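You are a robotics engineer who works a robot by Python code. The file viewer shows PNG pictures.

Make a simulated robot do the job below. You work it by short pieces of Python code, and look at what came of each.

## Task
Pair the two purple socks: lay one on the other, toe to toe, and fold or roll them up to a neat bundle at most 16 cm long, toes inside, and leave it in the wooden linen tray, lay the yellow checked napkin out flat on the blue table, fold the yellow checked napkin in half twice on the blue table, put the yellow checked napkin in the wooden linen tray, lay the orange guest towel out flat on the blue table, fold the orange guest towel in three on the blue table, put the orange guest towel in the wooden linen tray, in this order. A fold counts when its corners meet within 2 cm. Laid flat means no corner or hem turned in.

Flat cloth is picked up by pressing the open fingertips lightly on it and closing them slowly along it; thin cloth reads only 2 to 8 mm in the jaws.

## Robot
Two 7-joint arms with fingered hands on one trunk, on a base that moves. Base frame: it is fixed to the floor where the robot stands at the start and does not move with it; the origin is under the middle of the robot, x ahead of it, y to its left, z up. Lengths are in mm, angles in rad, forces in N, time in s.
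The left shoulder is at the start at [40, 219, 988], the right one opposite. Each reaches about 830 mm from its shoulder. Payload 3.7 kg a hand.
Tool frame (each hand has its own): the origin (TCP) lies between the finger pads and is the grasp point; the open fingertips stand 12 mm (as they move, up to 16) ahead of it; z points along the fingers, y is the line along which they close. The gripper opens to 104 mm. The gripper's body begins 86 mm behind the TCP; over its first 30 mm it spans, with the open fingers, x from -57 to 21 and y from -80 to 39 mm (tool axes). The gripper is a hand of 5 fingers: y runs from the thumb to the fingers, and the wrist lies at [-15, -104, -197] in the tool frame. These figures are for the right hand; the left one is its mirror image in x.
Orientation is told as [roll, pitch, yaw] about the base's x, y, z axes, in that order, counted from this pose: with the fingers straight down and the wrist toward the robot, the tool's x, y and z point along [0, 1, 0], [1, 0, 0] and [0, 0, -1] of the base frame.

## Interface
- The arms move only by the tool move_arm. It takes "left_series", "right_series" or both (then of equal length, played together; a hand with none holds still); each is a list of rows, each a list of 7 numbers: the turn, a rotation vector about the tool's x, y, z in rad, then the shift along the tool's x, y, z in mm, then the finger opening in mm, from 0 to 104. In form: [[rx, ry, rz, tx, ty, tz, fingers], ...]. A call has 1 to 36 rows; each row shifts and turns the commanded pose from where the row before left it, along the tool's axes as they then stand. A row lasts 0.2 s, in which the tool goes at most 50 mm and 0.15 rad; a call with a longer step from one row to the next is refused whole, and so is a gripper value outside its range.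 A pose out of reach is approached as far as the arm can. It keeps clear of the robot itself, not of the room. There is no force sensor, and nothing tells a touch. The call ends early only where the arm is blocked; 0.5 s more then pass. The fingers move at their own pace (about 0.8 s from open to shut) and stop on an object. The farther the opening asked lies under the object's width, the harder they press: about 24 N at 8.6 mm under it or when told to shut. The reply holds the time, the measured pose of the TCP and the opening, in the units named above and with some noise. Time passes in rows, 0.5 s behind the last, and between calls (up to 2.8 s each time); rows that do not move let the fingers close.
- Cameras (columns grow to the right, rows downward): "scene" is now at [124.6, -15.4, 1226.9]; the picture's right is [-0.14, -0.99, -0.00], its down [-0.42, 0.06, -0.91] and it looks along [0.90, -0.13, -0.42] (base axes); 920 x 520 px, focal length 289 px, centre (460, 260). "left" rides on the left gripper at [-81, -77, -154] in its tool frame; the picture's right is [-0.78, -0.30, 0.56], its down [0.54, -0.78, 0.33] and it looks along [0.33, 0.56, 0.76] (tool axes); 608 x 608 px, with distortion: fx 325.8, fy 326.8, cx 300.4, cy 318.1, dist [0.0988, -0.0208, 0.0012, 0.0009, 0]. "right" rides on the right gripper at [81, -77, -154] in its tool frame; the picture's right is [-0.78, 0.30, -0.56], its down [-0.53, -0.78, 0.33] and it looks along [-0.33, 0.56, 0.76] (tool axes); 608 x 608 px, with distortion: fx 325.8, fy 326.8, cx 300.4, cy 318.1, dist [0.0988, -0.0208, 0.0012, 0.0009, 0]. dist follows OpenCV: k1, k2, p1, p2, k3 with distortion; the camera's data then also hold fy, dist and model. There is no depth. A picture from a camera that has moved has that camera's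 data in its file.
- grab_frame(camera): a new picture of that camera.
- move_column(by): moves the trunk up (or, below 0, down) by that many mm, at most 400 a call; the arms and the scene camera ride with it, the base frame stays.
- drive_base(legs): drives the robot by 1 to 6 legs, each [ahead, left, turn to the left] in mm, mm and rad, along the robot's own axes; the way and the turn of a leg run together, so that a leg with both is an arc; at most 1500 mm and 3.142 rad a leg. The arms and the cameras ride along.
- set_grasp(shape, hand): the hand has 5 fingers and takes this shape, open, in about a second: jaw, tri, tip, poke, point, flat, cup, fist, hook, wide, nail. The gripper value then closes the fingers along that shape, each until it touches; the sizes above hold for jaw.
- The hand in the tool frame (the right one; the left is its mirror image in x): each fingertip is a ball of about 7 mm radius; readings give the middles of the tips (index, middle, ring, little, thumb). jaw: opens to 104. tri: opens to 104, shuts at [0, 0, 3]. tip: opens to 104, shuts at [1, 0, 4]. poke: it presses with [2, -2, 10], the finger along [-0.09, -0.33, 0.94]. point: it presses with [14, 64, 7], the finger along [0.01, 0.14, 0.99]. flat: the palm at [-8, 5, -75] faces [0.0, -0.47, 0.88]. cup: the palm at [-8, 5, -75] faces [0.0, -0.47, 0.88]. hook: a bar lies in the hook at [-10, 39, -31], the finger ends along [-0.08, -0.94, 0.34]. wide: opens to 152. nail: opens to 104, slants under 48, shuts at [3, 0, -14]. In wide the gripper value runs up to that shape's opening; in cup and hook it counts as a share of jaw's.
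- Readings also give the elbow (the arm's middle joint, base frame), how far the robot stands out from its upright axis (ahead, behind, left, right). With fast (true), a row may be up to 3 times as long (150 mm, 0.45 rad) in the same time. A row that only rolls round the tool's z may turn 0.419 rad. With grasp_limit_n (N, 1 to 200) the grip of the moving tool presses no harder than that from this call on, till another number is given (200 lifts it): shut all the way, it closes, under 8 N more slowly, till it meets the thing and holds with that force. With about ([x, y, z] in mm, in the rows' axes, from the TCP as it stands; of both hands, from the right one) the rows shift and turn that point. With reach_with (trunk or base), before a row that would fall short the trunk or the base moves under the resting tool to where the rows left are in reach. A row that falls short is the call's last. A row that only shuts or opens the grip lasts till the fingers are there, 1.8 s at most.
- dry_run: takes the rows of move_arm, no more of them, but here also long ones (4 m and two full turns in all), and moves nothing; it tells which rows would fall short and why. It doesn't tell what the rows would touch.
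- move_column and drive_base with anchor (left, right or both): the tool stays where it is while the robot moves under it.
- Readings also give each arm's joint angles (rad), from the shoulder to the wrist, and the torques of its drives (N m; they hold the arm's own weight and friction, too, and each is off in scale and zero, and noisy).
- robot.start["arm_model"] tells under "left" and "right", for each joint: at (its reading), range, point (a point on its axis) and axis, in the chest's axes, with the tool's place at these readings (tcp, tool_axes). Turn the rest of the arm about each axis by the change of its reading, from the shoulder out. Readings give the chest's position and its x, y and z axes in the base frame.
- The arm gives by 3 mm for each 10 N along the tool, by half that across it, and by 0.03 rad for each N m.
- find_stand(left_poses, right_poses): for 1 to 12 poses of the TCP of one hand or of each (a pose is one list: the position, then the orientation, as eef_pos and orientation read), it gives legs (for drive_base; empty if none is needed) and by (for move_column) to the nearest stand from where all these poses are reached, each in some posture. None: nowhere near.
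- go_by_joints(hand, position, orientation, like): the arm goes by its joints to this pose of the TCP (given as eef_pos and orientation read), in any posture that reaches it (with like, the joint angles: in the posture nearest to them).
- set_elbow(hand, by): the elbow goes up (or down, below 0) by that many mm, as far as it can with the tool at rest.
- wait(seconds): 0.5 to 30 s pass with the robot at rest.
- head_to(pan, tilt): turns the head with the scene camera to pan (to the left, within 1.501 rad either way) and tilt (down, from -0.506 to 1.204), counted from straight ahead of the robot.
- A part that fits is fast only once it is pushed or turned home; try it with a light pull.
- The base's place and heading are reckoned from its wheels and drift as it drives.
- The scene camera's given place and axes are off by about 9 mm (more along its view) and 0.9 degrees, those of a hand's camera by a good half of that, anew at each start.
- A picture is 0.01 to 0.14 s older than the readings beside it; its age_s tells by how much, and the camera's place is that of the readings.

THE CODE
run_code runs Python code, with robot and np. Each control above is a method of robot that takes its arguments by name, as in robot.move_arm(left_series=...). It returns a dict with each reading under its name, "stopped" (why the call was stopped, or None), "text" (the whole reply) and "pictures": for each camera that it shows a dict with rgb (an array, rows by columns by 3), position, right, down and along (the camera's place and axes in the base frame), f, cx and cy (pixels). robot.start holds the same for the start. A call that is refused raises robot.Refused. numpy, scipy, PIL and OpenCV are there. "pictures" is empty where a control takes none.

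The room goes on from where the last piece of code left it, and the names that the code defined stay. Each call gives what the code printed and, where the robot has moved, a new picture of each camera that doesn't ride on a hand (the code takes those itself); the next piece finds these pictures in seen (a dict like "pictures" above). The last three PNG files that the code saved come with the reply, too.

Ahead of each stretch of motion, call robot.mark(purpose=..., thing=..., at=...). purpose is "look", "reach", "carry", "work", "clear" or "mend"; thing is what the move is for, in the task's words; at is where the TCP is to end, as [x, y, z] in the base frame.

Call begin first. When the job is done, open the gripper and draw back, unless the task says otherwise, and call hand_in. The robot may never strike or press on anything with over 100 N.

Request:
begin()

```text
The code runs in /workdir/runs/start0.
t: 0.0
left_eef_pos: [450.4, 108.2, 1042.4]
left_orientation: [-0.001, 0.002, 0.003]
left_width: 103.4
left_shape: jaw
left_fingertips: [[-5.4, 57.7, 3.3], [11.5, 59.1, 3.2], [27.8, 59.5, 0.2], [43.4, 56.5, -19.8], [0.6, -59.2, 1.7]]
left_joint angles: [1.815, 0.511, -0.981, 1.819, 1.299, -2.011, 1.141]
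left_joint torques: [12.9, 0.31, 5.51, -1.14, -0.91, 0.21, 0.07]
left_elbow: [310.8, 362.2, 1067.9]
right_eef_pos: [445.1, -229.7, 1080.4]
right_orientation: [0.0, 0.0, 0.0]
right_width: 103.7
right_shape: jaw
right_fingertips: [[5.6, 57.7, 3.4], [-10.6, 58.7, 4.2], [-28.0, 59.2, 0.0], [-43.0, 56.7, -18.8], [0.0, -58.6, 1.8]]
right_joint angles: [1.873, 0.785, -0.915, 1.765, -1.749, 2.009, -2.281]
right_joint torques: [10.43, -1.64, 5.53, -1.22, -0.6, -0.62, 0.08]
right_elbow: [262.3, -432.5, 1067.7]
trunk travel left (down, up): [-225.0, 246.0]
robot x, y, heading: [-2.6, 6.2, -0.001]
stands out: [526.0, 428.0, 433.0, 511.0]
chest position: [1.9, -0.0, 986.9]
chest axes: [[1.0, 0.0, -0.0015], [0.0, 1.0, 0.0005], [0.0015, -0.0005, 1.0]]
head pan, tilt: [-0.141, 0.433]
at 0 s; pictures: scene
```

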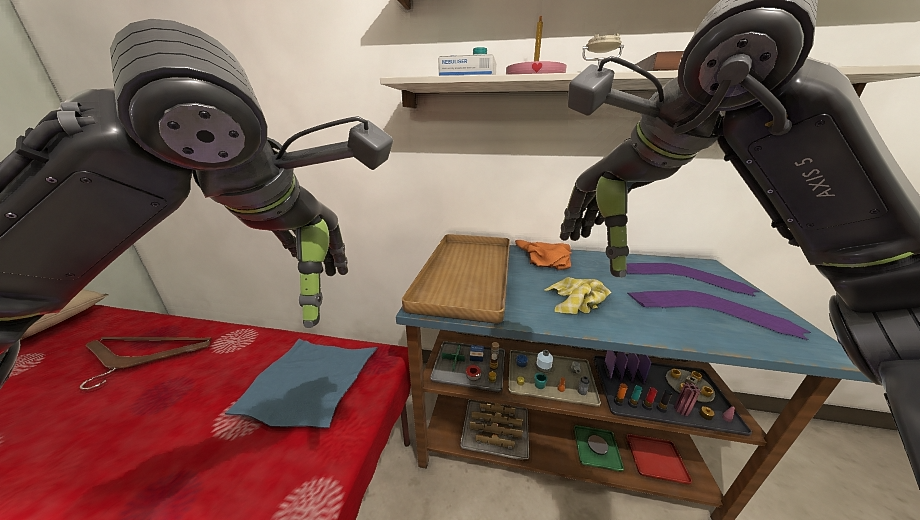

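```python
import json
print(robot.start.keys())
for k,v in robot.start.items():
    if k not in('pictures','text'): print(k,v)
print([m for m in dir(robot) if not m.startswith('_')])
p=robot.start['pictures']['scene']
print({k:v for k,v in p.items() if k!='rgb'})
from PIL import Image
Image.fromarray(p['rgb']).crop((380,200,900,420)).resize((1560,660),Image.LANCZOS).save('a.png')
for c in('left','right'):
    r=robot.grab_frame(camera=c)
    print(r.keys())
    q=r['pictures'][c]
    print({k:v for k,v in q.items() if k!='rgb'})
    Image.fromarray(q['rgb']).save(c+'.png')
```

```text
dict_keys(['stopped', 'text', 't', 'left_eef_pos', 'left_orientation', 'left_width', 'left_shape', 'left_fingertips', 'left_joint angles', 'left_joint torques', 'left_elbow', 'right_eef_pos', 'right_orientation', 'right_width', 'right_shape', 'right_fingertips', 'right_joint angles', 'right_joint torques', 'right_elbow', 'trunk travel left (down, up)', 'robot x, y, heading', 'stands out', 'chest position', 'chest axes', 'head pan, tilt', 'pictures', 'arm_model'])
stopped None
t 0.0
left_eef_pos [450.4, 108.2, 1042.4]
left_orientation [-0.001, 0.002, 0.003]
left_width 103.4
left_shape jaw
left_fingertips [[-5.4, 57.7, 3.3], [11.5, 59.1, 3.2], [27.8, 59.5, 0.2], [43.4, 56.5, -19.8], [0.6, -59.2, 1.7]]
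left_joint angles [1.815, 0.511, -0.981, 1.819, 1.299, -2.011, 1.141]
left_joint torques [12.9, 0.31, 5.51, -1.14, -0.91, 0.21, 0.07]
left_elbow [310.8, 362.2, 1067.9]
right_eef_pos [445.1, -229.7, 1080.4]
right_orientation [0.0, 0.0, 0.0]
right_width 103.7
right_shape jaw
right_fingertips [[5.6, 57.7, 3.4], [-10.6, 58.7, 4.2], [-28.0, 59.2, 0.0], [-43.0, 56.7, -18.8], [0.0, -58.6, 1.8]]
right_joint angles [1.873, 0.785, -0.915, 1.765, -1.749, 2.009, -2.281]
right_joint torques [10.43, -1.64, 5.53, -1.22, -0.6, -0.62, 0.08]
right_elbow [262.3, -432.5, 1067.7]
trunk travel left (down, up) [-225.0, 246.0]
robot x, y, heading [-2.6, 6.2, -0.001]
stands out [526.0, 428.0, 433.0, 511.0]
chest position [1.9, -0.0, 986.9]
chest axes [[1.0, 0.0, -0.0015], [0.0, 1.0, 0.0005], [0.0015, -0.0005, 1.0]]
head pan, tilt [-0.141, 0.433]
arm_model {'left': {'at': [1.81549, 0.51208, -0.98122, 1.81898, 1.2987, -2.01097, 1.14232], 'range': [[-1.15192, 2.96706], [-0.40143, 2.56563], [-2.56563, 2.56563], [0.03491, 2.51327], [-2.86234, 2.86234], [-2.00713, 2.00713], [-3.00197, 3.00197]], 'point': [[38.5, 151.2, 0.6], [38.5, 219.7, 0.5], [119.0, 266.3, 20.7], [311.9, 360.7, 80.6], [333.7, 289.6, 141.0], [342.4, 125.8, 254.0], [375.6, 125.8, 210.1]], 'axis': [[0.0, -1.0, 0.0005], [-0.2437, 0.0005, 0.9698], [-0.8454, -0.4901, -0.2122], [0.4668, -0.4851, -0.7394], [-0.0439, 0.8224, -0.5673], [-0.7253, -0.4167, -0.548], [-0.6029, 0.0001, 0.7978]], 'slides': [False, False, False, False, False, False, False], 'tcp': [447.1, 110.8, 56.9], 'tool_axes': [[-0.0009, 1.0, -0.0009], [1.0, 0.0009, 0.0013], [0.0013, -0.0009, -1.0]]}, 'right': {'at': [1.87239, 0.78487, -0.91403, 1.7647, -1.74847, 2.00887, -2.28184], 'range': [[-1.15192, 2.96706], [-0.40143, 2.56563], [-2.56563, 2.56563], [0.03491, 2.51327], [-2.86234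, 2.86234], [-2.00713, 2.00713], [-3.00197, 3.00197]], 'point': [[38.5, -150.1, 0.7], [38.5, -218.6, 0.8], [102.8, -285.8, 20.9], [259.8, -431.5, 82.8], [294.6, -378.9, 155.0], [337.4, -242.2, 293.2], [370.6, -242.2, 249.4]], 'axis': [[0.0, -1.0, 0.0005], [0.2984, -0.0005, -0.9544], [0.6753, -0.7066, 0.2115], [-0.6481, -0.4316, 0.6274], [0.2153, 0.6864, 0.6946], [-0.6045, 0.6523, -0.4573], [0.6032, -0.0001, -0.7976]], 'slides': [False, False, False, False, False, False, False], 'tcp': [442.2, -227.3, 96.2], 'tool_axes': [[-0.0002, 1.0, -0.0003], [1.0, 0.0002, 0.0017], [0.0017, -0.0003, -1.0]]}}
['Refused', 'start']
{'position': array([ 124.6,  -15.4, 1226.9]), 'right': array([-1.414e-01, -9.899e-01, -3.000e-04]), 'down': array([-0.4172,  0.0599, -0.9068]), 'along': array([ 0.8977, -0.1281, -0.4215]), 'f': 288.7, 'cx': 460.0, 'cy': 260.0, 'age_s': 0.028}
dict_keys(['stopped', 'text', 'taken', 'pictures'])
{'position': array([ 373.8,   28.5, 1196.8]), 'right': array([-0.2966, -0.7753, -0.5577]), 'down': array([-0.7771,  0.5353, -0.331 ]), 'along': array([ 0.5551,  0.3352, -0.7612]), 'f': 325.8, 'cx': 300.4, 'cy': 318.1, 'fy': 326.8, 'dist': array([ 0.0988, -0.0208,  0.0012,  0.0009,  0.    ]), 'model': 'radial', 'age_s': 0.045}
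dict_keys(['stopped', 'text', 'taken', 'pictures'])
{'position': array([ 368.5, -147.5, 1234.6]), 'right': array([ 0.2972, -0.7763,  0.5559]), 'down': array([-0.7768, -0.5351, -0.3319]), 'along': array([ 0.5551, -0.3332, -0.7621]), 'f': 325.8, 'cx': 300.4, 'cy': 318.1, 'fy': 326.8, 'dist': array([ 0.0988, -0.0208,  0.0012,  0.0009,  0.    ]), 'model': 'radial', 'age_s': 0.028}
at 0 s; pictures: a.png, left.png, right.png
```

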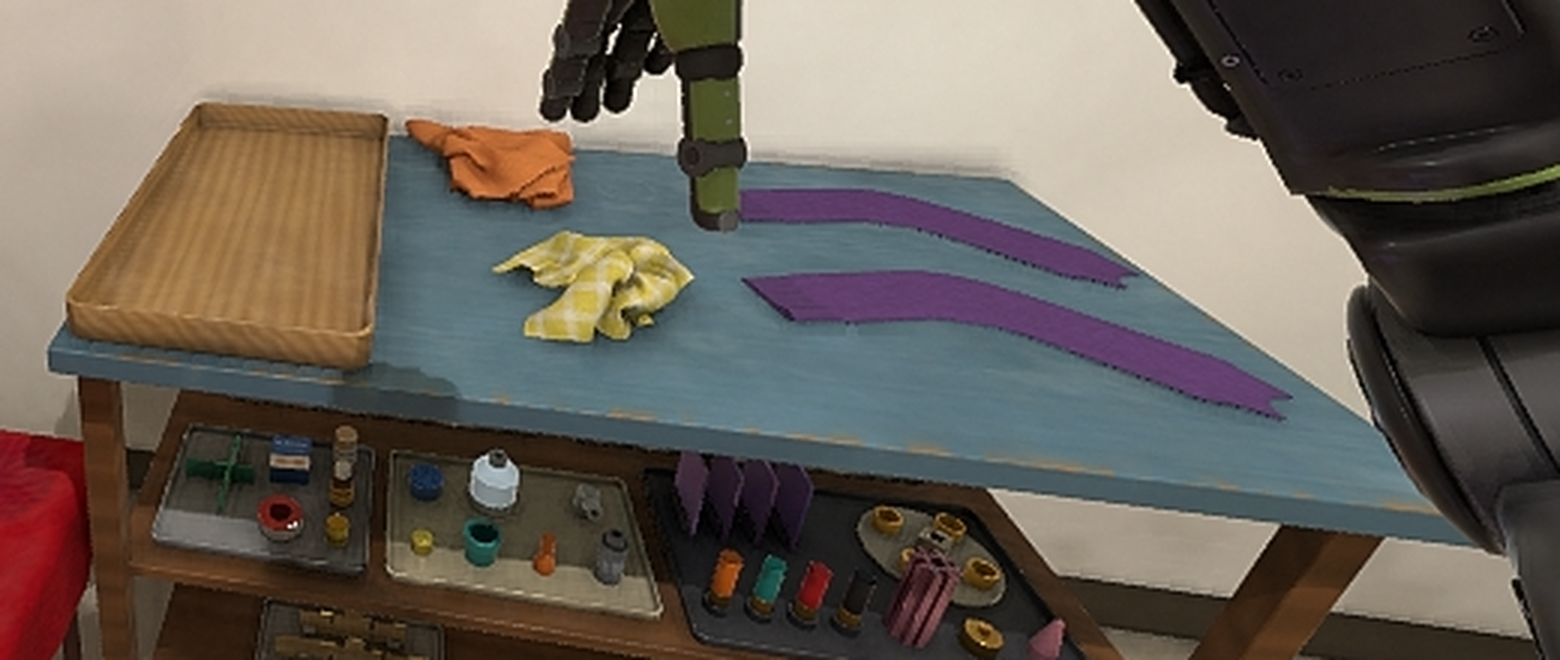

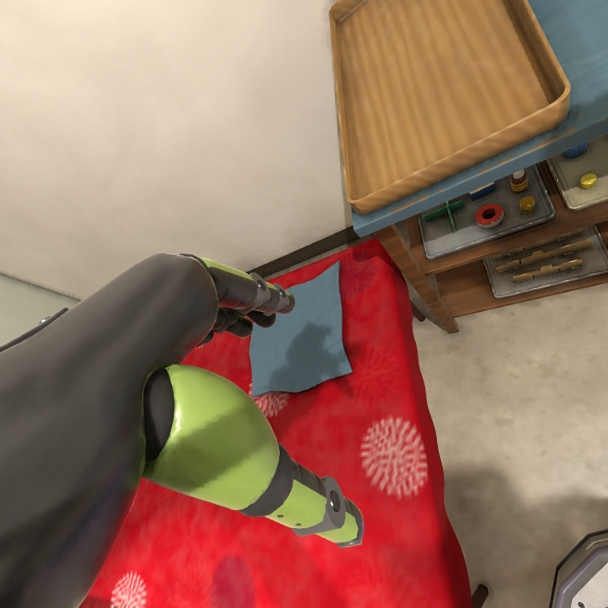

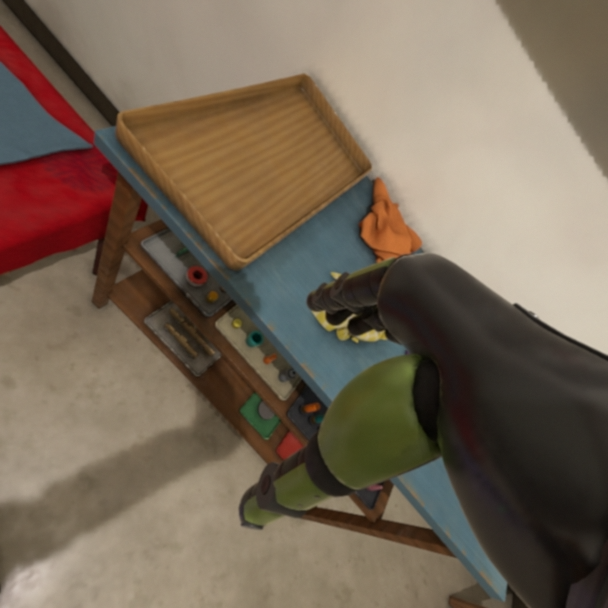

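```python
import cv2
from scipy.spatial.transform import Rotation as Rot
from PIL import Image, ImageDraw
np.set_printoptions(precision=1,suppress=True,linewidth=160)
def ray(p,uv):
    u,v=uv
    if 'dist' in p:
        K=np.array([[p['f'],0,p['cx']],[0,p['fy'],p['cy']],[0,0,1.]])
        x,y=cv2.undistortPoints(np.array([[[u,v]]],float),K,np.array(p['dist'],float))[0,0]
    else: x,y=(u-p['cx'])/p['f'],(v-p['cy'])/p['f']
    d=np.array(p['along'])+x*np.array(p['right'])+y*np.array(p['down'])
    return np.array(p['position'],float),d/np.linalg.norm(d)
def onz(p,uv,z):
    o,d=ray(p,uv); return o+d*(z-o[2])/d[2]
def proj(p,P):
    P=np.atleast_2d(np.array(P,float))-p['position']
    c=np.stack([P@p['right'],P@p['down'],P@p['along']],1)
    x=c[:,0]/c[:,2];y=c[:,1]/c[:,2]
    if 'dist' in p:
        k1,k2,p1,p2,k3=p['dist'];r2=x*x+y*y;s=1+k1*r2+k2*r2**2+k3*r2**3
        x,y=x*s+2*p1*x*y+p2*(r2+2*x*x),y*s+p1*(r2+2*y*y)+2*p2*x*y
    uv=np.stack([p['cx']+p['f']*x,p['cy']+p.get('fy',p['f'])*y],1)
    uv[c[:,2]<=1]=-1e4
    if 'dist' in p: uv[r2>3]=-1e4
    return uv
def tri(*obs):
    A=np.zeros((3,3));b=np.zeros(3);rs=[]
    for p,uv in obs:
        o,d=ray(p,uv);M=np.eye(3)-np.outer(d,d);A+=M;b+=M@o;rs.append((o,M))
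    X=np.linalg.solve(A,b)
    return X,[round(float(np.linalg.norm(M@(X-o))),1) for o,M in rs]
def grab(c): return robot.grab_frame(camera=c)['pictures'][c]
def crop(p,box,s,fn):
    im=Image.fromarray(p['rgb']).crop(box);im=im.resize((im.width*s,im.height*s),Image.BICUBIC);im.save(fn)
S0=robot.start['pictures']['scene'];L0=grab('left');R0=grab('right')
print(tri((S0,(396.7,314)),(L0,(353,219)),(R0,(96,132))))
print('red',tri((S0,(473,371.5)),(L0,(489,214)),(R0,(197,275))))
print('trayfr',tri((S0,(503,311)),(L0,(568,92)),(R0,(238,262))))
print('trayfl',tri((S0,(404,299)),(L0,(356,203)),(R0,(121,116))))
print('trayBL',tri((S0,(447,235)),(L0,(334,8)),(R0,(304,75))))
print('trayBR',tri((S0,(509,239)),(R0,(370,166))))
crop(L0,(300,0,608,308),3,'a.png');crop(R0,(80,50,440,360),3,'b.png')
```

```text
(array([767.4,  58.6, 785.3]), [4.4, 9.3, 5.0])
red (array([ 849.9, -165.7,  464. ]), [3.3, 3.9, 4.0])
trayfr (array([ 687.8, -198.5,  823.4]), [4.2, 3.6, 3.4])
trayfl (array([776.3,  38.7, 819.2]), [0.3, 4.7, 5.0])
trayBL (array([1213.3, -118.5,  836.3]), [6.2, 3.9, 3.9])
trayBR (array([1195.5, -366.4,  809.2]), [5.4, 5.4])
at 0 s; pictures: a.png, b.png
```

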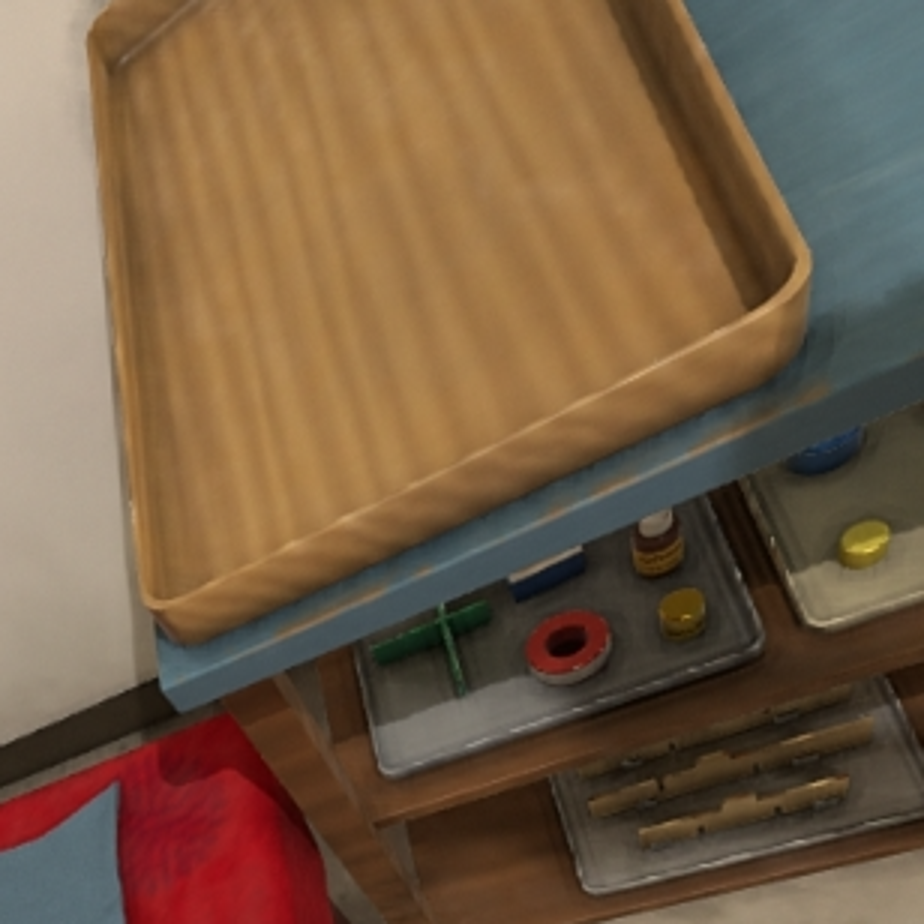

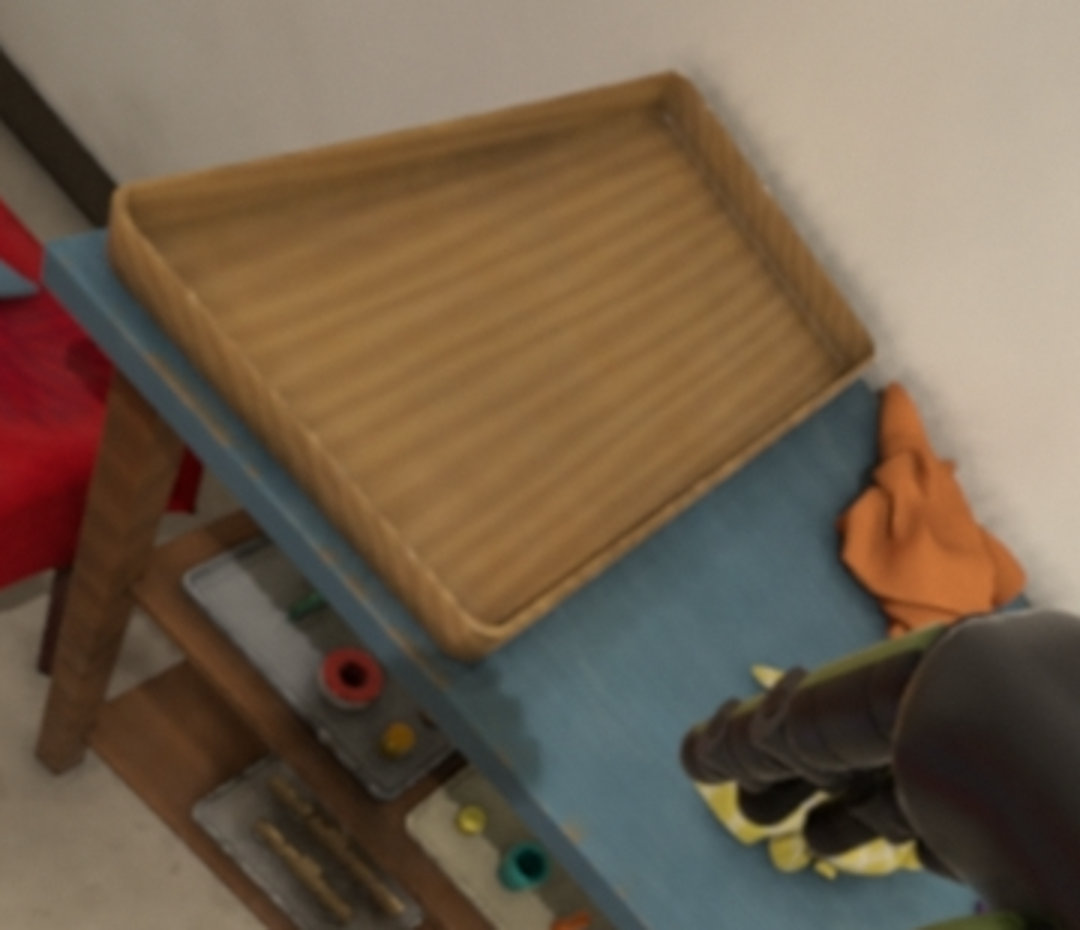

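```python
ZT=785
for n,uv in dict(FL=(396.7,314),FRedge=(860,372),BR=(717,260),Bmid=(600,251),Redge=(838,340),sockA_L1=(627,293),sockA_L2=(644,307),sockA_R=(810,332),sockA_R2=(808,339),sockB_R=(759,291),sockB_L=(627,268),napkin=(580,295),towel=(548,255)).items():
    print(n,onz(S0,uv,ZT))
for uv in [(421,456),(423,466),(721,519)]: print(onz(S0,uv,0))
for uv in [(408,346),(388,430),(355,515)]: print('bed',onz(S0,uv,500))
print(tri((S0,(376,348)),(L0,(340,262)),(R0,(93,146))))
print(tri((S0,(329,427)),(L0,(351,372))))
```

```text
FL [760.6  59.5 785. ]
FRedge [ 433.  -858.6  785. ]
BR [  933.3 -1072.9   785. ]
Bmid [1070.6 -700.6  785. ]
Redge [ 516.5 -939.4  785. ]
sockA_L1 [ 770.8 -599.1  785. ]
sockA_L2 [ 698.7 -597.   785. ]
sockA_R [ 548.9 -910.9  785. ]
sockA_R2 [ 529.  -876.1  785. ]
sockB_R [ 725.9 -991.6  785. ]
sockB_L [ 920.1 -706.8  785. ]
napkin [ 780.  -457.9  785. ]
towel [1062.9 -484.5  785. ]
[874.1  39.4   0. ]
[834.4  32.3   0. ]
[ 517.5 -978.1    0. ]
bed [964.3  56.1 500. ]
bed [647.5 101.8 500. ]
bed [469.9 154.  500. ]
(array([954.1, 164.2, 514.6]), [2.4, 4.3, 3.8])
(array([656.9, 250.3, 528.5]), [2.9, 2.9])
at 0 s; pictures: none, as the robot has not moved
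```

```python
robot.mark(purpose="look",thing="floor before the blue table",at=[445,-230,1080])
r=robot.head_to(pan=-0.7,tilt=1.0)
print(r['text'])
```

```text
t: 1.4
left_eef_pos: [450.5, 107.7, 1042.5]
left_orientation: [-0.001, 0.002, 0.003]
left_width: 103.4
left_shape: jaw
left_fingertips: [[-5.4, 57.7, 3.3], [11.5, 59.1, 3.2], [27.8, 59.5, 0.2], [43.4, 56.5, -19.8], [0.6, -59.2, 1.7]]
left_joint angles: [1.817, 0.51, -0.983, 1.817, 1.299, -2.011, 1.141]
left_joint torques: [12.76, -0.18, 5.31, -1.12, -0.88, 0.33, 0.07]
left_elbow: [312.2, 361.3, 1067.8]
right_eef_pos: [445.2, -230.2, 1080.2]
right_orientation: [0.002, 0.0, 0.0]
right_width: 103.7
right_shape: jaw
right_fingertips: [[5.6, 57.7, 3.4], [-10.6, 58.7, 4.2], [-28.0, 59.2, 0.0], [-43.0, 56.7, -18.8], [0.0, -58.6, 1.8]]
right_joint angles: [1.871, 0.785, -0.915, 1.763, -1.749, 2.009, -2.283]
right_joint torques: [10.26, -1.74, 5.59, -1.34, -0.53, -0.54, 0.0]
right_elbow: [262.3, -432.5, 1067.7]
trunk travel left (down, up): [-225.0, 246.0]
robot x, y, heading: [-2.6, 6.2, -0.001]
stands out: [526.0, 428.0, 433.0, 512.0]
chest position: [1.8, -0.1, 986.9]
chest axes: [[1.0, 0.0, -0.0015], [0.0, 1.0, 0.0006], [0.0015, -0.0006, 1.0]]
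head pan, tilt: [-0.7, 0.998]
at 1 s; pictures: scene
```

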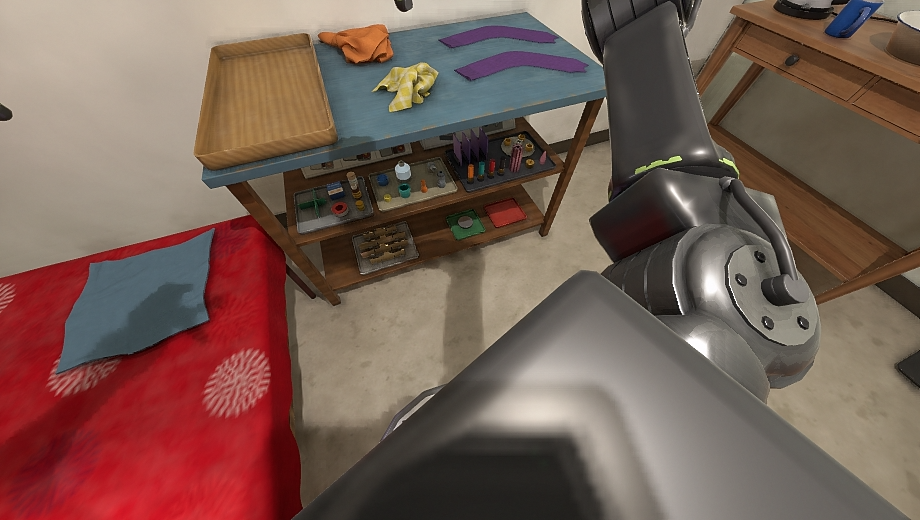

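```python
S1=seen['scene']
print({k:v for k,v in S1.items() if k!='rgb'})
for n,uv in dict(FL=(202,180),FR=(606,88),BR=(527,12)).items(): print(n,onz(S1,uv,785))
for n,uv in dict(legFL=(335,305),legFR=(544,237)).items(): print(n,onz(S1,uv,0))
for z in (700,780,850):
  print(z,[onz(S1,uv,z) for uv in [(730,10),(920,104)]])
for z in(0,150,200): print('leg/shelf',z,[onz(S1,uv,z) for uv in [(818,298),(700,135),(845,285)]])
for z in (100,200,300):
  print('base',z,[onz(S1,uv,z) for uv in [(382,440),(396,413),(420,395),(443,385)]],[onz(L0,uv,z) for uv in [(552,600),(556,565),(590,533),(607,527)]])
print('bed',[onz(S1,uv,500) for uv in [(250,215),(284,270),(290,400),(300,510)]])
```

```text
{'position': array([  80.4,  -50.1, 1174.5]), 'right': array([-0.6, -0.8,  0. ]), 'down': array([-0.6,  0.5, -0.5]), 'along': array([ 0.4, -0.3, -0.8]), 'f': 288.7, 'cx': 460.0, 'cy': 260.0, 'age_s': 0.042}
FL [736.8  54.4 785. ]
FR [ 433.7 -843.   785. ]
BR [  923.3 -1072.4   785. ]
legFL [830.4  35.8   0. ]
legFR [ 487.9 -953.     0. ]
700 [array([  548.9, -1997.5,   700. ]), array([ -148.4, -1657.7,   700. ])]
780 [array([  469.9, -1669.2,   780. ]), array([ -109.8, -1386.7,   780. ])]
850 [array([  400.8, -1381.9,   850. ]), array([  -76.1, -1149.5,   850. ])]
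leg/shelf 0 [array([ -525. , -1628.3,     0. ]), array([  383.5, -2406.7,     0. ]), array([ -582.9, -1798.6,     0. ])]
leg/shelf 150 [array([ -447.7, -1426.8,   150. ]), array([  344.8, -2105.8,   150. ]), array([ -498.2, -1575.3,   150. ])]
leg/shelf 200 [array([ -421.9, -1359.6,   200. ]), array([  331.9, -2005.4,   200. ]), array([ -470. , -1500.9,   200. ])]
base 100 [array([249.3, 129. , 100. ]), array([284.6,  53.4, 100. ]), array([277.7, -39. , 100. ]), array([ 252.2, -118.5,  100. ])] [array([164.9, 190.4, 100. ]), array([215.3, 143.8, 100. ]), array([250.9,  47. , 100. ]), array([253.3,  12.2, 100. ])]
base 200 [array([233.6, 112.3, 200. ]), array([265.6,  43.8, 200. ]), array([259.4, -40.1, 200. ]), array([ 236.2, -112.1,  200. ])] [array([184. , 175.6, 200. ]), array([229.8, 133.3, 200. ]), array([262.1,  45.3, 200. ]), array([264.3,  13.6, 200. ])]
base 300 [array([217.9,  95.7, 300. ]), array([246.6,  34.1, 300. ]), array([241. , -41.1, 300. ]), array([ 220.2, -105.8,  300. ])] [array([203. , 160.9, 300. ]), array([244.2, 122.8, 300. ]), array([273.3,  43.7, 300. ]), array([275.3,  15.1, 300. ])]
bed [array([954.2,  60.4, 500. ]), array([694.2,  57.5, 500. ]), array([373.5, 173.1, 500. ]), array([189.6, 230.6, 500. ])]
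at 1 s; pictures: none, as the robot has not moved
```

```python
robot.mark(purpose="reach",thing="stand before the blue table, for the purple socks",at=[545,-855,1080])
r=robot.drive_base(legs=[[279,-457,-0.335]])
print(r['stopped'],r['robot x, y, heading'])
r=robot.move_column(by=100)
r=robot.head_to(pan=0,tilt=0.8)
print(r['text'])
```

```text
None [203.3, -494.1, -0.334]
t: 7.8
left_eef_pos: [667.3, -536.3, 1141.2]
left_orientation: [0.0, 0.001, -0.332]
left_width: 103.4
left_shape: jaw
left_fingertips: [[-5.4, 57.7, 3.3], [11.5, 59.1, 3.2], [27.8, 59.5, 0.2], [43.4, 56.5, -19.8], [0.6, -59.2, 1.7]]
left_joint angles: [1.819, 0.513, -0.981, 1.815, 1.3, -2.012, 1.14]
left_joint torques: [13.04, -0.01, 5.57, -1.48, -0.81, 0.27, 0.04]
left_elbow: [619.2, -254.7, 1168.9]
right_eef_pos: [551.1, -855.7, 1181.9]
right_orientation: [0.002, 0.0, -0.332]
right_width: 103.7
right_shape: jaw
right_fingertips: [[5.6, 57.7, 3.4], [-10.6, 58.7, 4.2], [-28.0, 59.2, 0.0], [-43.0, 56.7, -18.8], [0.0, -58.6, 1.8]]
right_joint angles: [1.878, 0.782, -0.915, 1.761, -1.745, 2.012, -2.281]
right_joint torques: [10.12, -1.86, 5.84, -1.85, -0.63, -0.57, -0.04]
right_elbow: [310.2, -986.5, 1169.6]
trunk travel left (down, up): [-325.0, 146.0]
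robot x, y, heading: [203.3, -494.2, -0.334]
stands out: [527.0, 387.0, 434.0, 511.0]
chest position: [206.6, -496.2, 1086.4]
chest axes: [[0.945, -0.327, -0.0018], [0.327, 0.945, 0.0005], [0.0015, -0.0011, 1.0]]
head pan, tilt: [0.002, 0.801]
at 8 s; pictures: scene
```

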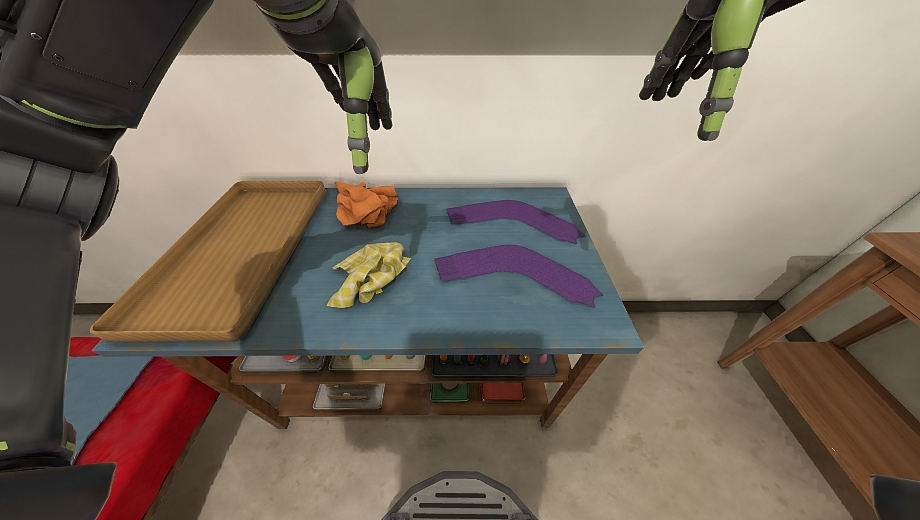

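```python
W0=np.array([203.3,-494.2,0]);WH=-0.334;RW=Rot.from_euler('z',WH).as_matrix()
def toW(P): return (np.array(P,float)-W0)@RW
def toB(P): return RW@np.array(P,float)+W0
def camW(p):
    q=dict(p);q['position']=toW(p['position'])
    for k in('right','down','along'): q[k]=np.array(p[k])@RW
    return q
def G(c): return camW(grab(c))
def ortho(p,xr=(300,950),yr=(-400,750),s=1.2,z=None,grid=50,fn=None,marks=()):
    z=ZT if z is None else z
    H=int((xr[1]-xr[0])*s);Wd=int((yr[1]-yr[0])*s)
    X=xr[1]-(np.arange(H)+.5)/s;Y=yr[1]-(np.arange(Wd)+.5)/s
    P=np.stack([np.repeat(X,Wd),np.tile(Y,H),np.full(H*Wd,z)],1)
    uv=proj(p,P).reshape(H,Wd,2).astype(np.float32)
    im=cv2.remap(np.ascontiguousarray(p['rgb']),uv[...,0],uv[...,1],cv2.INTER_CUBIC)
    raw=im.copy()
    I=Image.fromarray(im);d=ImageDraw.Draw(I,'RGBA')
    if grid:
        for x in range(int(np.ceil(xr[0]/grid))*grid,int(xr[1])+1,grid):
            v=(xr[1]-x)*s;d.line([(0,v),(Wd,v)],fill=(255,255,255,60));d.text((2,v-11),str(x),fill=(255,255,0,255))
        for y in range(int(np.ceil(yr[0]/grid))*grid,int(yr[1])+1,grid):
            u=(yr[1]-y)*s;d.line([(u,0),(u,H)],fill=(255,255,255,60));d.text((u+2,2),str(y),fill=(255,0,0,255))
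    for m in marks:
        u=(yr[1]-m[1])*s;v=(xr[1]-m[0])*s;d.ellipse([u-3,v-3,u+3,v+3],outline=(255,0,0,255))
    if fn: I.save(fn)
    return raw
S2=G('scene');L2=G('left');R2=G('right')
print(S2['position'],L2['position'],R2['position'])
ortho(S2,fn='a.png');Image.fromarray(np.hstack([L2['rgb'],R2['rgb']])).save('b.png');crop(S2,(310,165,650,360),4,'c.png')
```

```text
[ 113.2    0.2 1289.2] [ 374.3   30.4 1296.5] [ 370.6 -145.1 1335.8]
at 8 s; pictures: a.png, b.png, c.png
```

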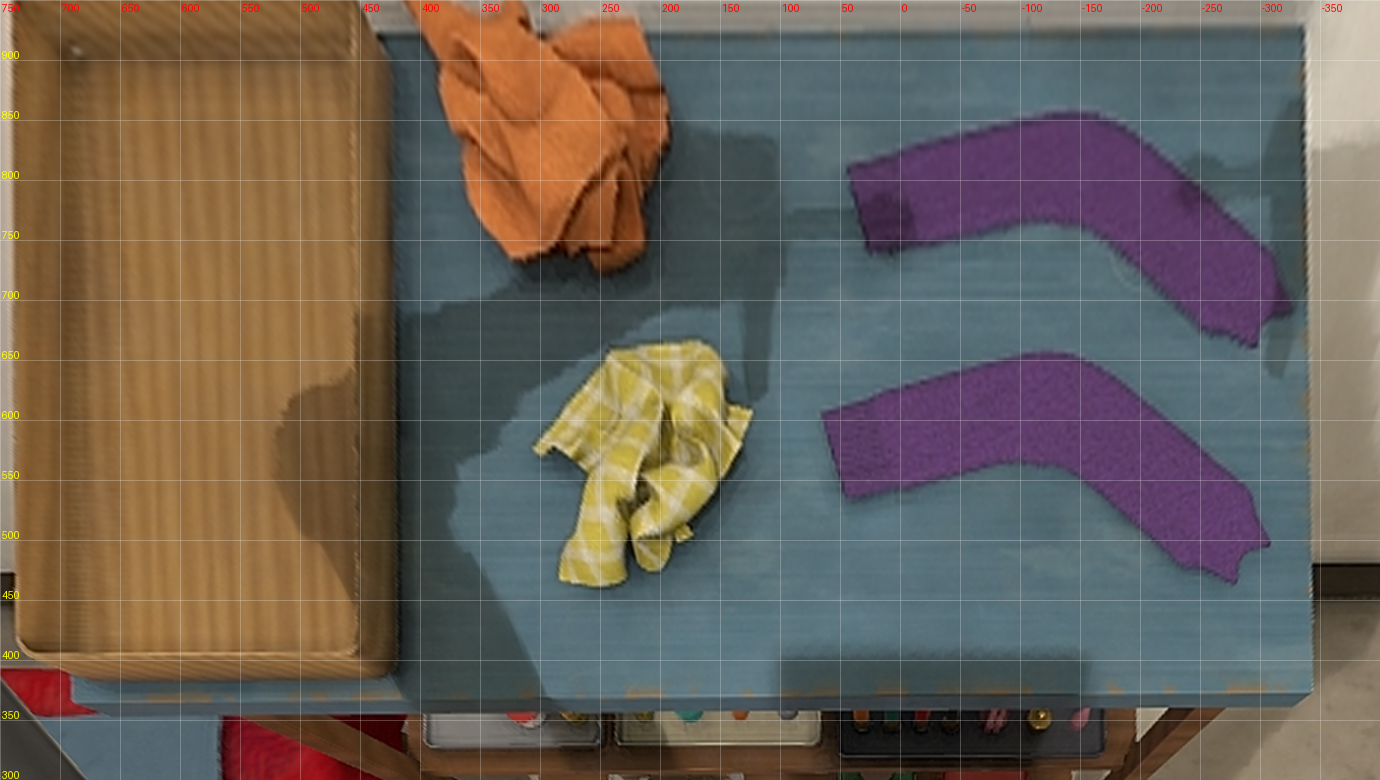

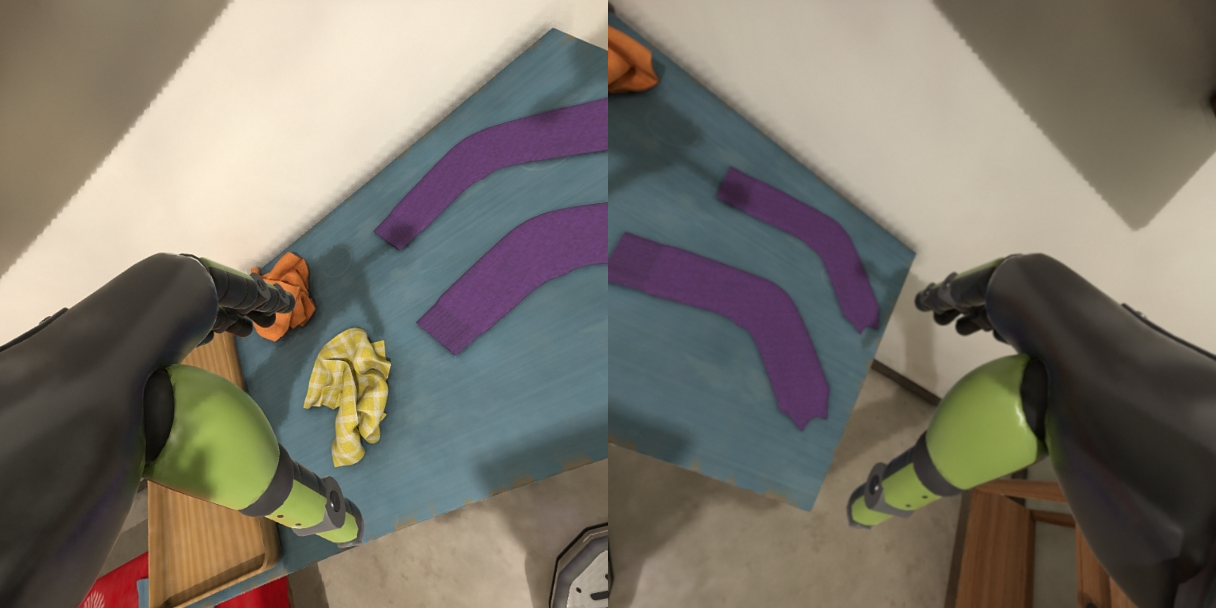

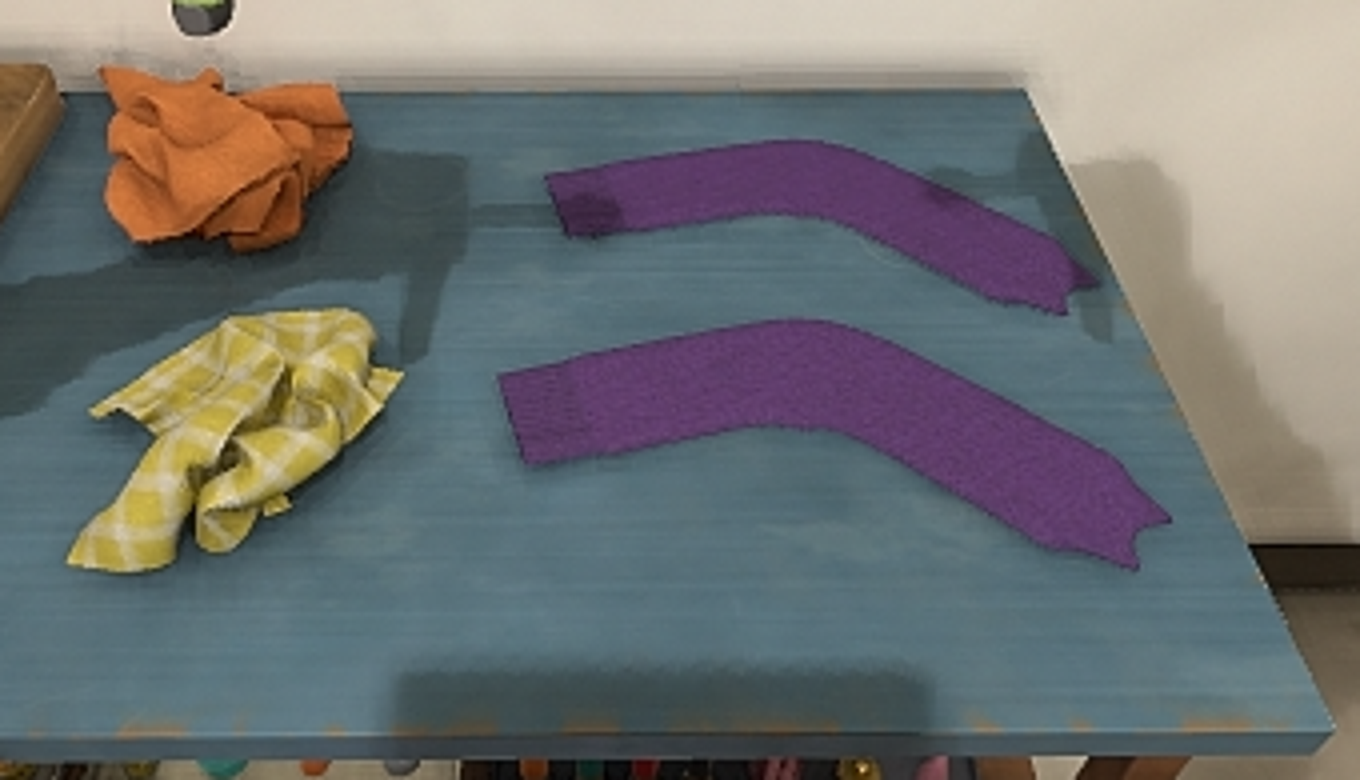

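```python
from scipy.spatial.transform import Slerp
from scipy.interpolate import PchipInterpolator, CubicSpline
RT0=np.array([[0,1,0],[1,0,0],[0,0,-1.]])
def ori(yaw=0,lean=0,side=0):
    # degrees, in W. lean>0: fingers point ahead along tool y (wrist goes back and down); side: about tool y
    return Rot.from_euler('z',yaw,degrees=True).as_matrix()@Rot.from_euler('y',-lean,degrees=True).as_matrix()@Rot.from_euler('x',side,degrees=True).as_matrix()@RT0
def meas(r,h):
    return toW(r[h+'_eef_pos']),RW.T@Rot.from_euler('xyz',r[h+'_orientation']).as_matrix()@RT0,r[h+'_width']
def pose6(p,R): return list(toB(p))+list(Rot.from_matrix(RW@R@RT0.T).as_euler('xyz'))
def tipsW(r,h):
    p,R,g=meas(r,h);return p+np.array(r[h+'_fingertips'])@R.T
CMD={}
def sync(r,hs=('left','right')):
    for h in hs:
        p,R,g=meas(r,h);CMD[h]=(p,R,CMD[h][2] if h in CMD else 104.)
def rows_of(h,poses):
    p0,R0_,_=CMD[h];out=[]
    for p,R,g in poses:
        out.append(list(Rot.from_matrix(R0_.T@R).as_rotvec())+list(R0_.T@(np.array(p)-p0))+[float(np.clip(g,0,152))]);p0,R0_=np.array(p,float),R
    return [[float(x) for x in o] for o in out]
def path(h,wps,start=None):
    # wps: (n rows, p, R, g); None keeps the value; smooth (pchip) through the way points, rest at both ends
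    p,R,g=start or CMD[h];T=[0];Ps=[np.array(p,float)];Rs=[R];Gs=[g]
    for n,p1,R1,g1 in wps:
        T.append(T[-1]+n);Ps.append(Ps[-1] if p1 is None else np.array(p1,float));Rs.append(Rs[-1] if R1 is None else R1);Gs.append(Gs[-1] if g1 is None else g1)
    t=np.arange(1,T[-1]+1)
    from scipy.interpolate import CubicHermiteSpline
    Ps=np.array(Ps)
    if len(T)>2: D=PchipInterpolator(T,Ps).derivative()(T)
    else: D=np.zeros_like(Ps)
    D[0]=0.5*(Ps[1]-Ps[0])/(T[1]-T[0]);D[-1]=0.4*(Ps[-1]-Ps[-2])/(T[-1]-T[-2])
    P=CubicHermiteSpline(T,Ps,D)(t)
    Rr=Slerp(T,Rot.from_matrix(np.array(Rs)))(t).as_matrix();Gg=np.interp(t,T,Gs)
    return list(zip(P,Rr,Gg))
def prep(L,R):
    n=max(len(L or []),len(R or []));kw={};PP={}
    for h,ps in(('left',L),('right',R)):
        if ps:
            ps=list(ps)+[ps[-1]]*(n-len(ps));PP[h]=ps;kw[h+'_series']=rows_of(h,ps)
    return kw,PP
def dry(L=None,R=None):
    kw,PP=prep(L,R)
    for k,v in kw.items():
        a=np.array(v);print(k,len(a),'max step',np.linalg.norm(a[:,3:6],axis=1).max().round(1),'max turn %.3f'%np.linalg.norm(a[:,:3],axis=1).max())
    r=robot.dry_run(**kw);print(r['text']);return r
def show(r,hs=('left','right')):
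    for h in hs:
        p,R,g=meas(r,h);c=CMD[h]
        print(h,'at',p,'err',p-c[0],'rot err(mrad)',Rot.from_matrix(R@c[1].T).as_rotvec()*1000,'w',g,'cmd',round(c[2],1),'tipz',tipsW(r,h)[:,2])
        print('    q',r[h+'_joint angles'],'tau',r[h+'_joint torques'])
LAST={}
def go(L=None,R=None,quiet=False,**k):
    kw,PP=prep(L,R)
    r=robot.move_arm(**kw,**k);LAST['r']=r
    for h in PP: CMD[h]=(np.array(PP[h][-1][0],float),PP[h][-1][1],PP[h][-1][2])
    if r['stopped']: print('STOPPED',r['stopped']);print(r['text'][:600])
    if not quiet: print('t',r['t']);show(r,PP.keys())
    if r['stopped']:
        sync(r,PP.keys());raise RuntimeError('stopped')
    return r
sync(r)
for dx in (0,):
    print(robot.find_stand(left_poses=[pose6([780,15,797],ori(-78))],right_poses=[pose6([700,-280,797],ori(53))])['text'])
    print(robot.find_stand(left_poses=[pose6([780,15,797],ori(-20))],right_poses=[pose6([700,-280,797],ori(20))])['text'])
    for x in (740,700,660):
        print(x,robot.find_stand(left_poses=[pose6([x,15,797],ori(-78))])['text'])
# triangulate the sock corners
obsS={'Ac1':(310+499/4,165+377/4),'Ac2':(310+526/4,165+465/4),'Bc1':(310+545/4,165+176/4),'Bc2':(310+567/4,165+237/4),'BR':(310+1025/4,165+89/4)}
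print(tri((S2,obsS['Ac1']),(L2,(417,322)),(R2,(17,232))))
print(tri((S2,obsS['Ac2']),(L2,(457,356))))
print(tri((S2,obsS['Bc1']),(L2,(374,231)),(R2,(123,167))))
print(tri((S2,obsS['Bc2']),(L2,(402,251)),(R2,(110,201))))
print(tri((S2,obsS['BR']),(L2,(553,28)),(R2,(307,253))))
```

```text
legs: [[150.0, -75.0, 0.0], [0.0, 0.0, -0.262]]
by: -100.0
legs: [[150.0, -75.0, 0.0], [0.0, 0.0, -0.262]]
by: 0.0
740 legs: [[150.0, -75.0, 0.0], [0.0, 0.0, -0.262]]
by: -100.0
700 legs: [[150.0, 0.0, 0.0], [0.0, 0.0, -0.262]]
by: 0.0
660 legs: [[150.0, 0.0, 0.0]]
by: 0.0
(array([613.8,  67.3, 776.6]), [3.6, 1.7, 4.8])
(array([531.4,  44.5, 786.9]), [1.2, 1.2])
(array([828.9,  45.7, 772.6]), [3.2, 0.9, 3.9])
(array([751. ,  24.6, 773.7]), [0.8, 2.0, 1.8])
(array([ 943.4, -344.4,  779.6]), [5.0, 4.4, 6.0])
at 8 s; pictures: scene
```

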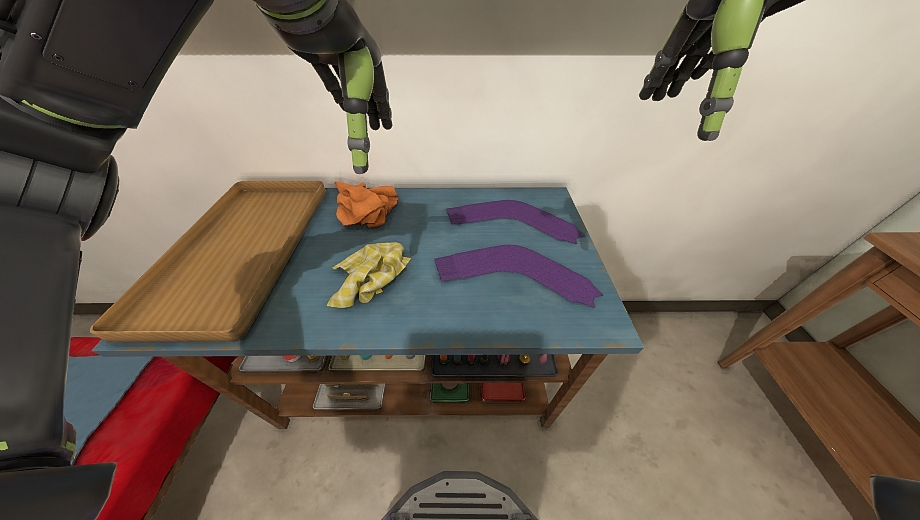

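```python
from scipy.optimize import least_squares
AM=robot.start['arm_model']
def fk(h,q,full=False):
    m=AM[h];R=np.eye(3);t=np.zeros(3);pts=[]
    for i in range(7):
        a=np.array(m['axis'][i]);a=a/np.linalg.norm(a);p=np.array(m['point'][i]);pts.append(R@p+t)
        Ri=Rot.from_rotvec(a*(q[i]-m['at'][i])).as_matrix()
        t=R@(p-Ri@p)+t;R=R@Ri
    out=(R@np.array(m['tcp'])+t,R@np.array(m['tool_axes']).T)
    return out+(pts,) if full else out
def ik(h,p,R,q0,chest):
    lo,hi=np.array(AM[h]['range']).T;q0=np.clip(q0,lo+.021,hi-.021)
    def f(q):
        a,b=fk(h,q);return np.r_[a-(np.array(p)-chest),300*Rot.from_matrix(b@R.T).as_rotvec(),0.5*(q-q0)]
    s=least_squares(f,q0,bounds=(lo+.02,hi-.02),max_nfev=60)
    return s.x,np.linalg.norm(s.fun[:6])
qL=np.array(r['left_joint angles']);qR=np.array(r['right_joint angles'])
print(fk('left',qL)[0]+toW(r['chest position']),CMD['left'][0])
for z in (0,100,150,200): print('legs/shelf',z,onz(S2,(285,428),z),onz(S2,(546,428),z),onz(S2,(430,416),z))
print('mid shelf',onz(S2,(430,383),450),onz(S2,(430,383),400))
np.set_printoptions(precision=2)
for bx,cz in((90,1086),(120,1086),(120,1036)):
  for yaw,lean,side in((-78,0,0),(-78,0,15),(-78,0,-15),(-78,0,25),(-78,0,-25),(-50,0,0),(12,0,0)):
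    R_=ori(yaw,lean,side)
    q,e=ik('left',[790,15,790],R_,qL,np.array([bx+3,0,cz]));print(bx,cz,yaw,lean,side,R_[:,2],round(e,1),q)
np.set_printoptions(precision=1)
```

```text
[ 451.1  110.9 1144.8] [ 452.2  112.3 1141.2]
legs/shelf 0 [428.4 697.6   0. ] [ 430.8 -340.     0. ] [473.3 124.3  -0. ]
legs/shelf 100 [403.9 643.5 100. ] [ 406.2 -313.6  100. ] [445.4 114.6 100. ]
legs/shelf 150 [391.7 616.4 150. ] [ 393.8 -300.4  150. ] [431.4 109.8 150. ]
legs/shelf 200 [379.5 589.4 200. ] [ 381.5 -287.2  200. ] [417.4 105.  200. ]
mid shelf [433.9  87.4 450. ] [453.   92.6 400. ]
90 1086 -78 0 0 [ 0.  0. -1.] 44.7 [ 1.4  -0.09 -1.44  0.13  2.03 -1.11 -1.32]
90 1086 -78 0 15 [ 0.25  0.05 -0.97] 6.7 [ 1.38 -0.12 -1.2   0.13  1.72 -0.97 -1.42]
90 1086 -78 0 -15 [-0.25 -0.05 -0.97] 83.2 [ 1.41 -0.06 -1.56  0.13  2.23 -1.24 -1.21]
90 1086 -78 0 25 [ 0.41  0.09 -0.91] 0.0 [ 1.23  0.07 -1.07  0.65  1.32 -0.86 -1.14]
90 1086 -78 0 -25 [-0.41 -0.09 -0.91] 108.4 [ 1.4  -0.05 -1.49  0.13  2.2  -1.33 -1.13]
90 1086 -50 0 0 [ 0.  0. -1.] 8.6 [ 1.38 -0.13 -1.24  0.13  1.65 -0.92 -0.8 ]
90 1086 12 0 0 [ 0.  0. -1.] 0.0 [ 1.36 -0.12 -1.44  0.51  0.79 -1.06  1.  ]
120 1086 -78 0 0 [ 0.  0. -1.] 20.8 [ 1.39 -0.1  -1.27  0.13  1.85 -1.16 -1.3 ]
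120 1086 -78 0 15 [ 0.25  0.05 -0.97] 0.0 [ 1.23  0.08 -1.02  0.66  1.36 -1.02 -1.09]
120 1086 -78 0 -15 [-0.25 -0.05 -0.97] 59.5 [ 1.41 -0.07 -1.59  0.13  2.25 -1.28 -1.21]
120 1086 -78 0 25 [ 0.41  0.09 -0.91] 0.0 [ 1.19  0.21 -1.18  0.94  1.27 -0.85 -0.92]
120 1086 -78 0 -25 [-0.41 -0.09 -0.91] 84.9 [ 1.39 -0.05 -1.48  0.13  2.19 -1.36 -1.13]
120 1086 -50 0 0 [ 0.  0. -1.] 0.0 [ 1.26  0.07 -1.09  0.63  1.3  -0.98 -0.48]
120 1086 12 0 0 [ 0.  0. -1.] 0.0 [ 1.33  0.02 -1.45  0.84  0.73 -1.19  1.16]
120 1036 -78 0 0 [ 0.  0. -1.] 16.0 [ 1.48 -0.1  -1.37  0.13  1.96 -1.23 -1.26]
120 1036 -78 0 15 [ 0.25  0.05 -0.97] 0.0 [ 1.29  0.11 -1.02  0.73  1.36 -1.1  -1.01]
120 1036 -78 0 -15 [-0.25 -0.05 -0.97] 54.5 [ 1.47 -0.07 -1.42  0.13  2.09 -1.35 -1.15]
120 1036 -78 0 25 [ 0.41  0.09 -0.91] 0.0 [ 1.26  0.23 -1.16  1.    1.28 -0.93 -0.86]
120 1036 -78 0 -25 [-0.41 -0.09 -0.91] 79.4 [ 1.45 -0.05 -1.34  0.13  2.06 -1.44 -1.07]
120 1036 -50 0 0 [ 0.  0. -1.] 0.0 [ 1.32  0.1  -1.07  0.71  1.29 -1.07 -0.41]
120 1036 12 0 0 [ 0.  0. -1.] 0.0 [ 1.4   0.04 -1.41  0.9   0.77 -1.28  1.14]
at 8 s; pictures: none, as the robot has not moved
```

```python
robot.mark(purpose="reach",thing="stand close to the blue table, for the far purple sock",at=list(toB([580,112,1141])))
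r=robot.drive_base(legs=[[130,0,0]])
print(r['stopped'],r['robot x, y, heading'])
r=robot.head_to(pan=0,tilt=0.9)
sync(r);show(r);print(toW(r['chest position']))
S3=G('scene');L3=G('left');R3=G('right')
ortho(S3,z=777,fn='a.png');Image.fromarray(np.hstack([L3['rgb'],R3['rgb']])).save('b.png')
```

```text
None [331.2, -534.5, -0.334]
left at [ 585.5  113.5 1141.7] err [0. 0. 0.] rot err(mrad) [0. 0. 0.] w 103.7 cmd 104.0 tipz [1138.3 1138.5 1141.5 1161.5 1140.1]
    q [1.817, 0.513, -0.981, 1.815, 1.3, -2.011, 1.138] tau [13.03, 0.14, 5.74, -1.11, -0.92, 0.33, 0.06]
right at [ 579.8 -225.3 1180.5] err [0. 0. 0.] rot err(mrad) [0. 0. 0.] w 103.4 cmd 104.0 tipz [1177.  1176.2 1180.3 1199.1 1178.8]
    q [1.876, 0.78, -0.916, 1.759, -1.747, 2.011, -2.281] tau [10.82, -1.66, 5.57, -1.58, -0.63, -0.6, 0.01]
[ 134.6    0.2 1085.5]
at 11 s; pictures: scene, a.png, b.png
```

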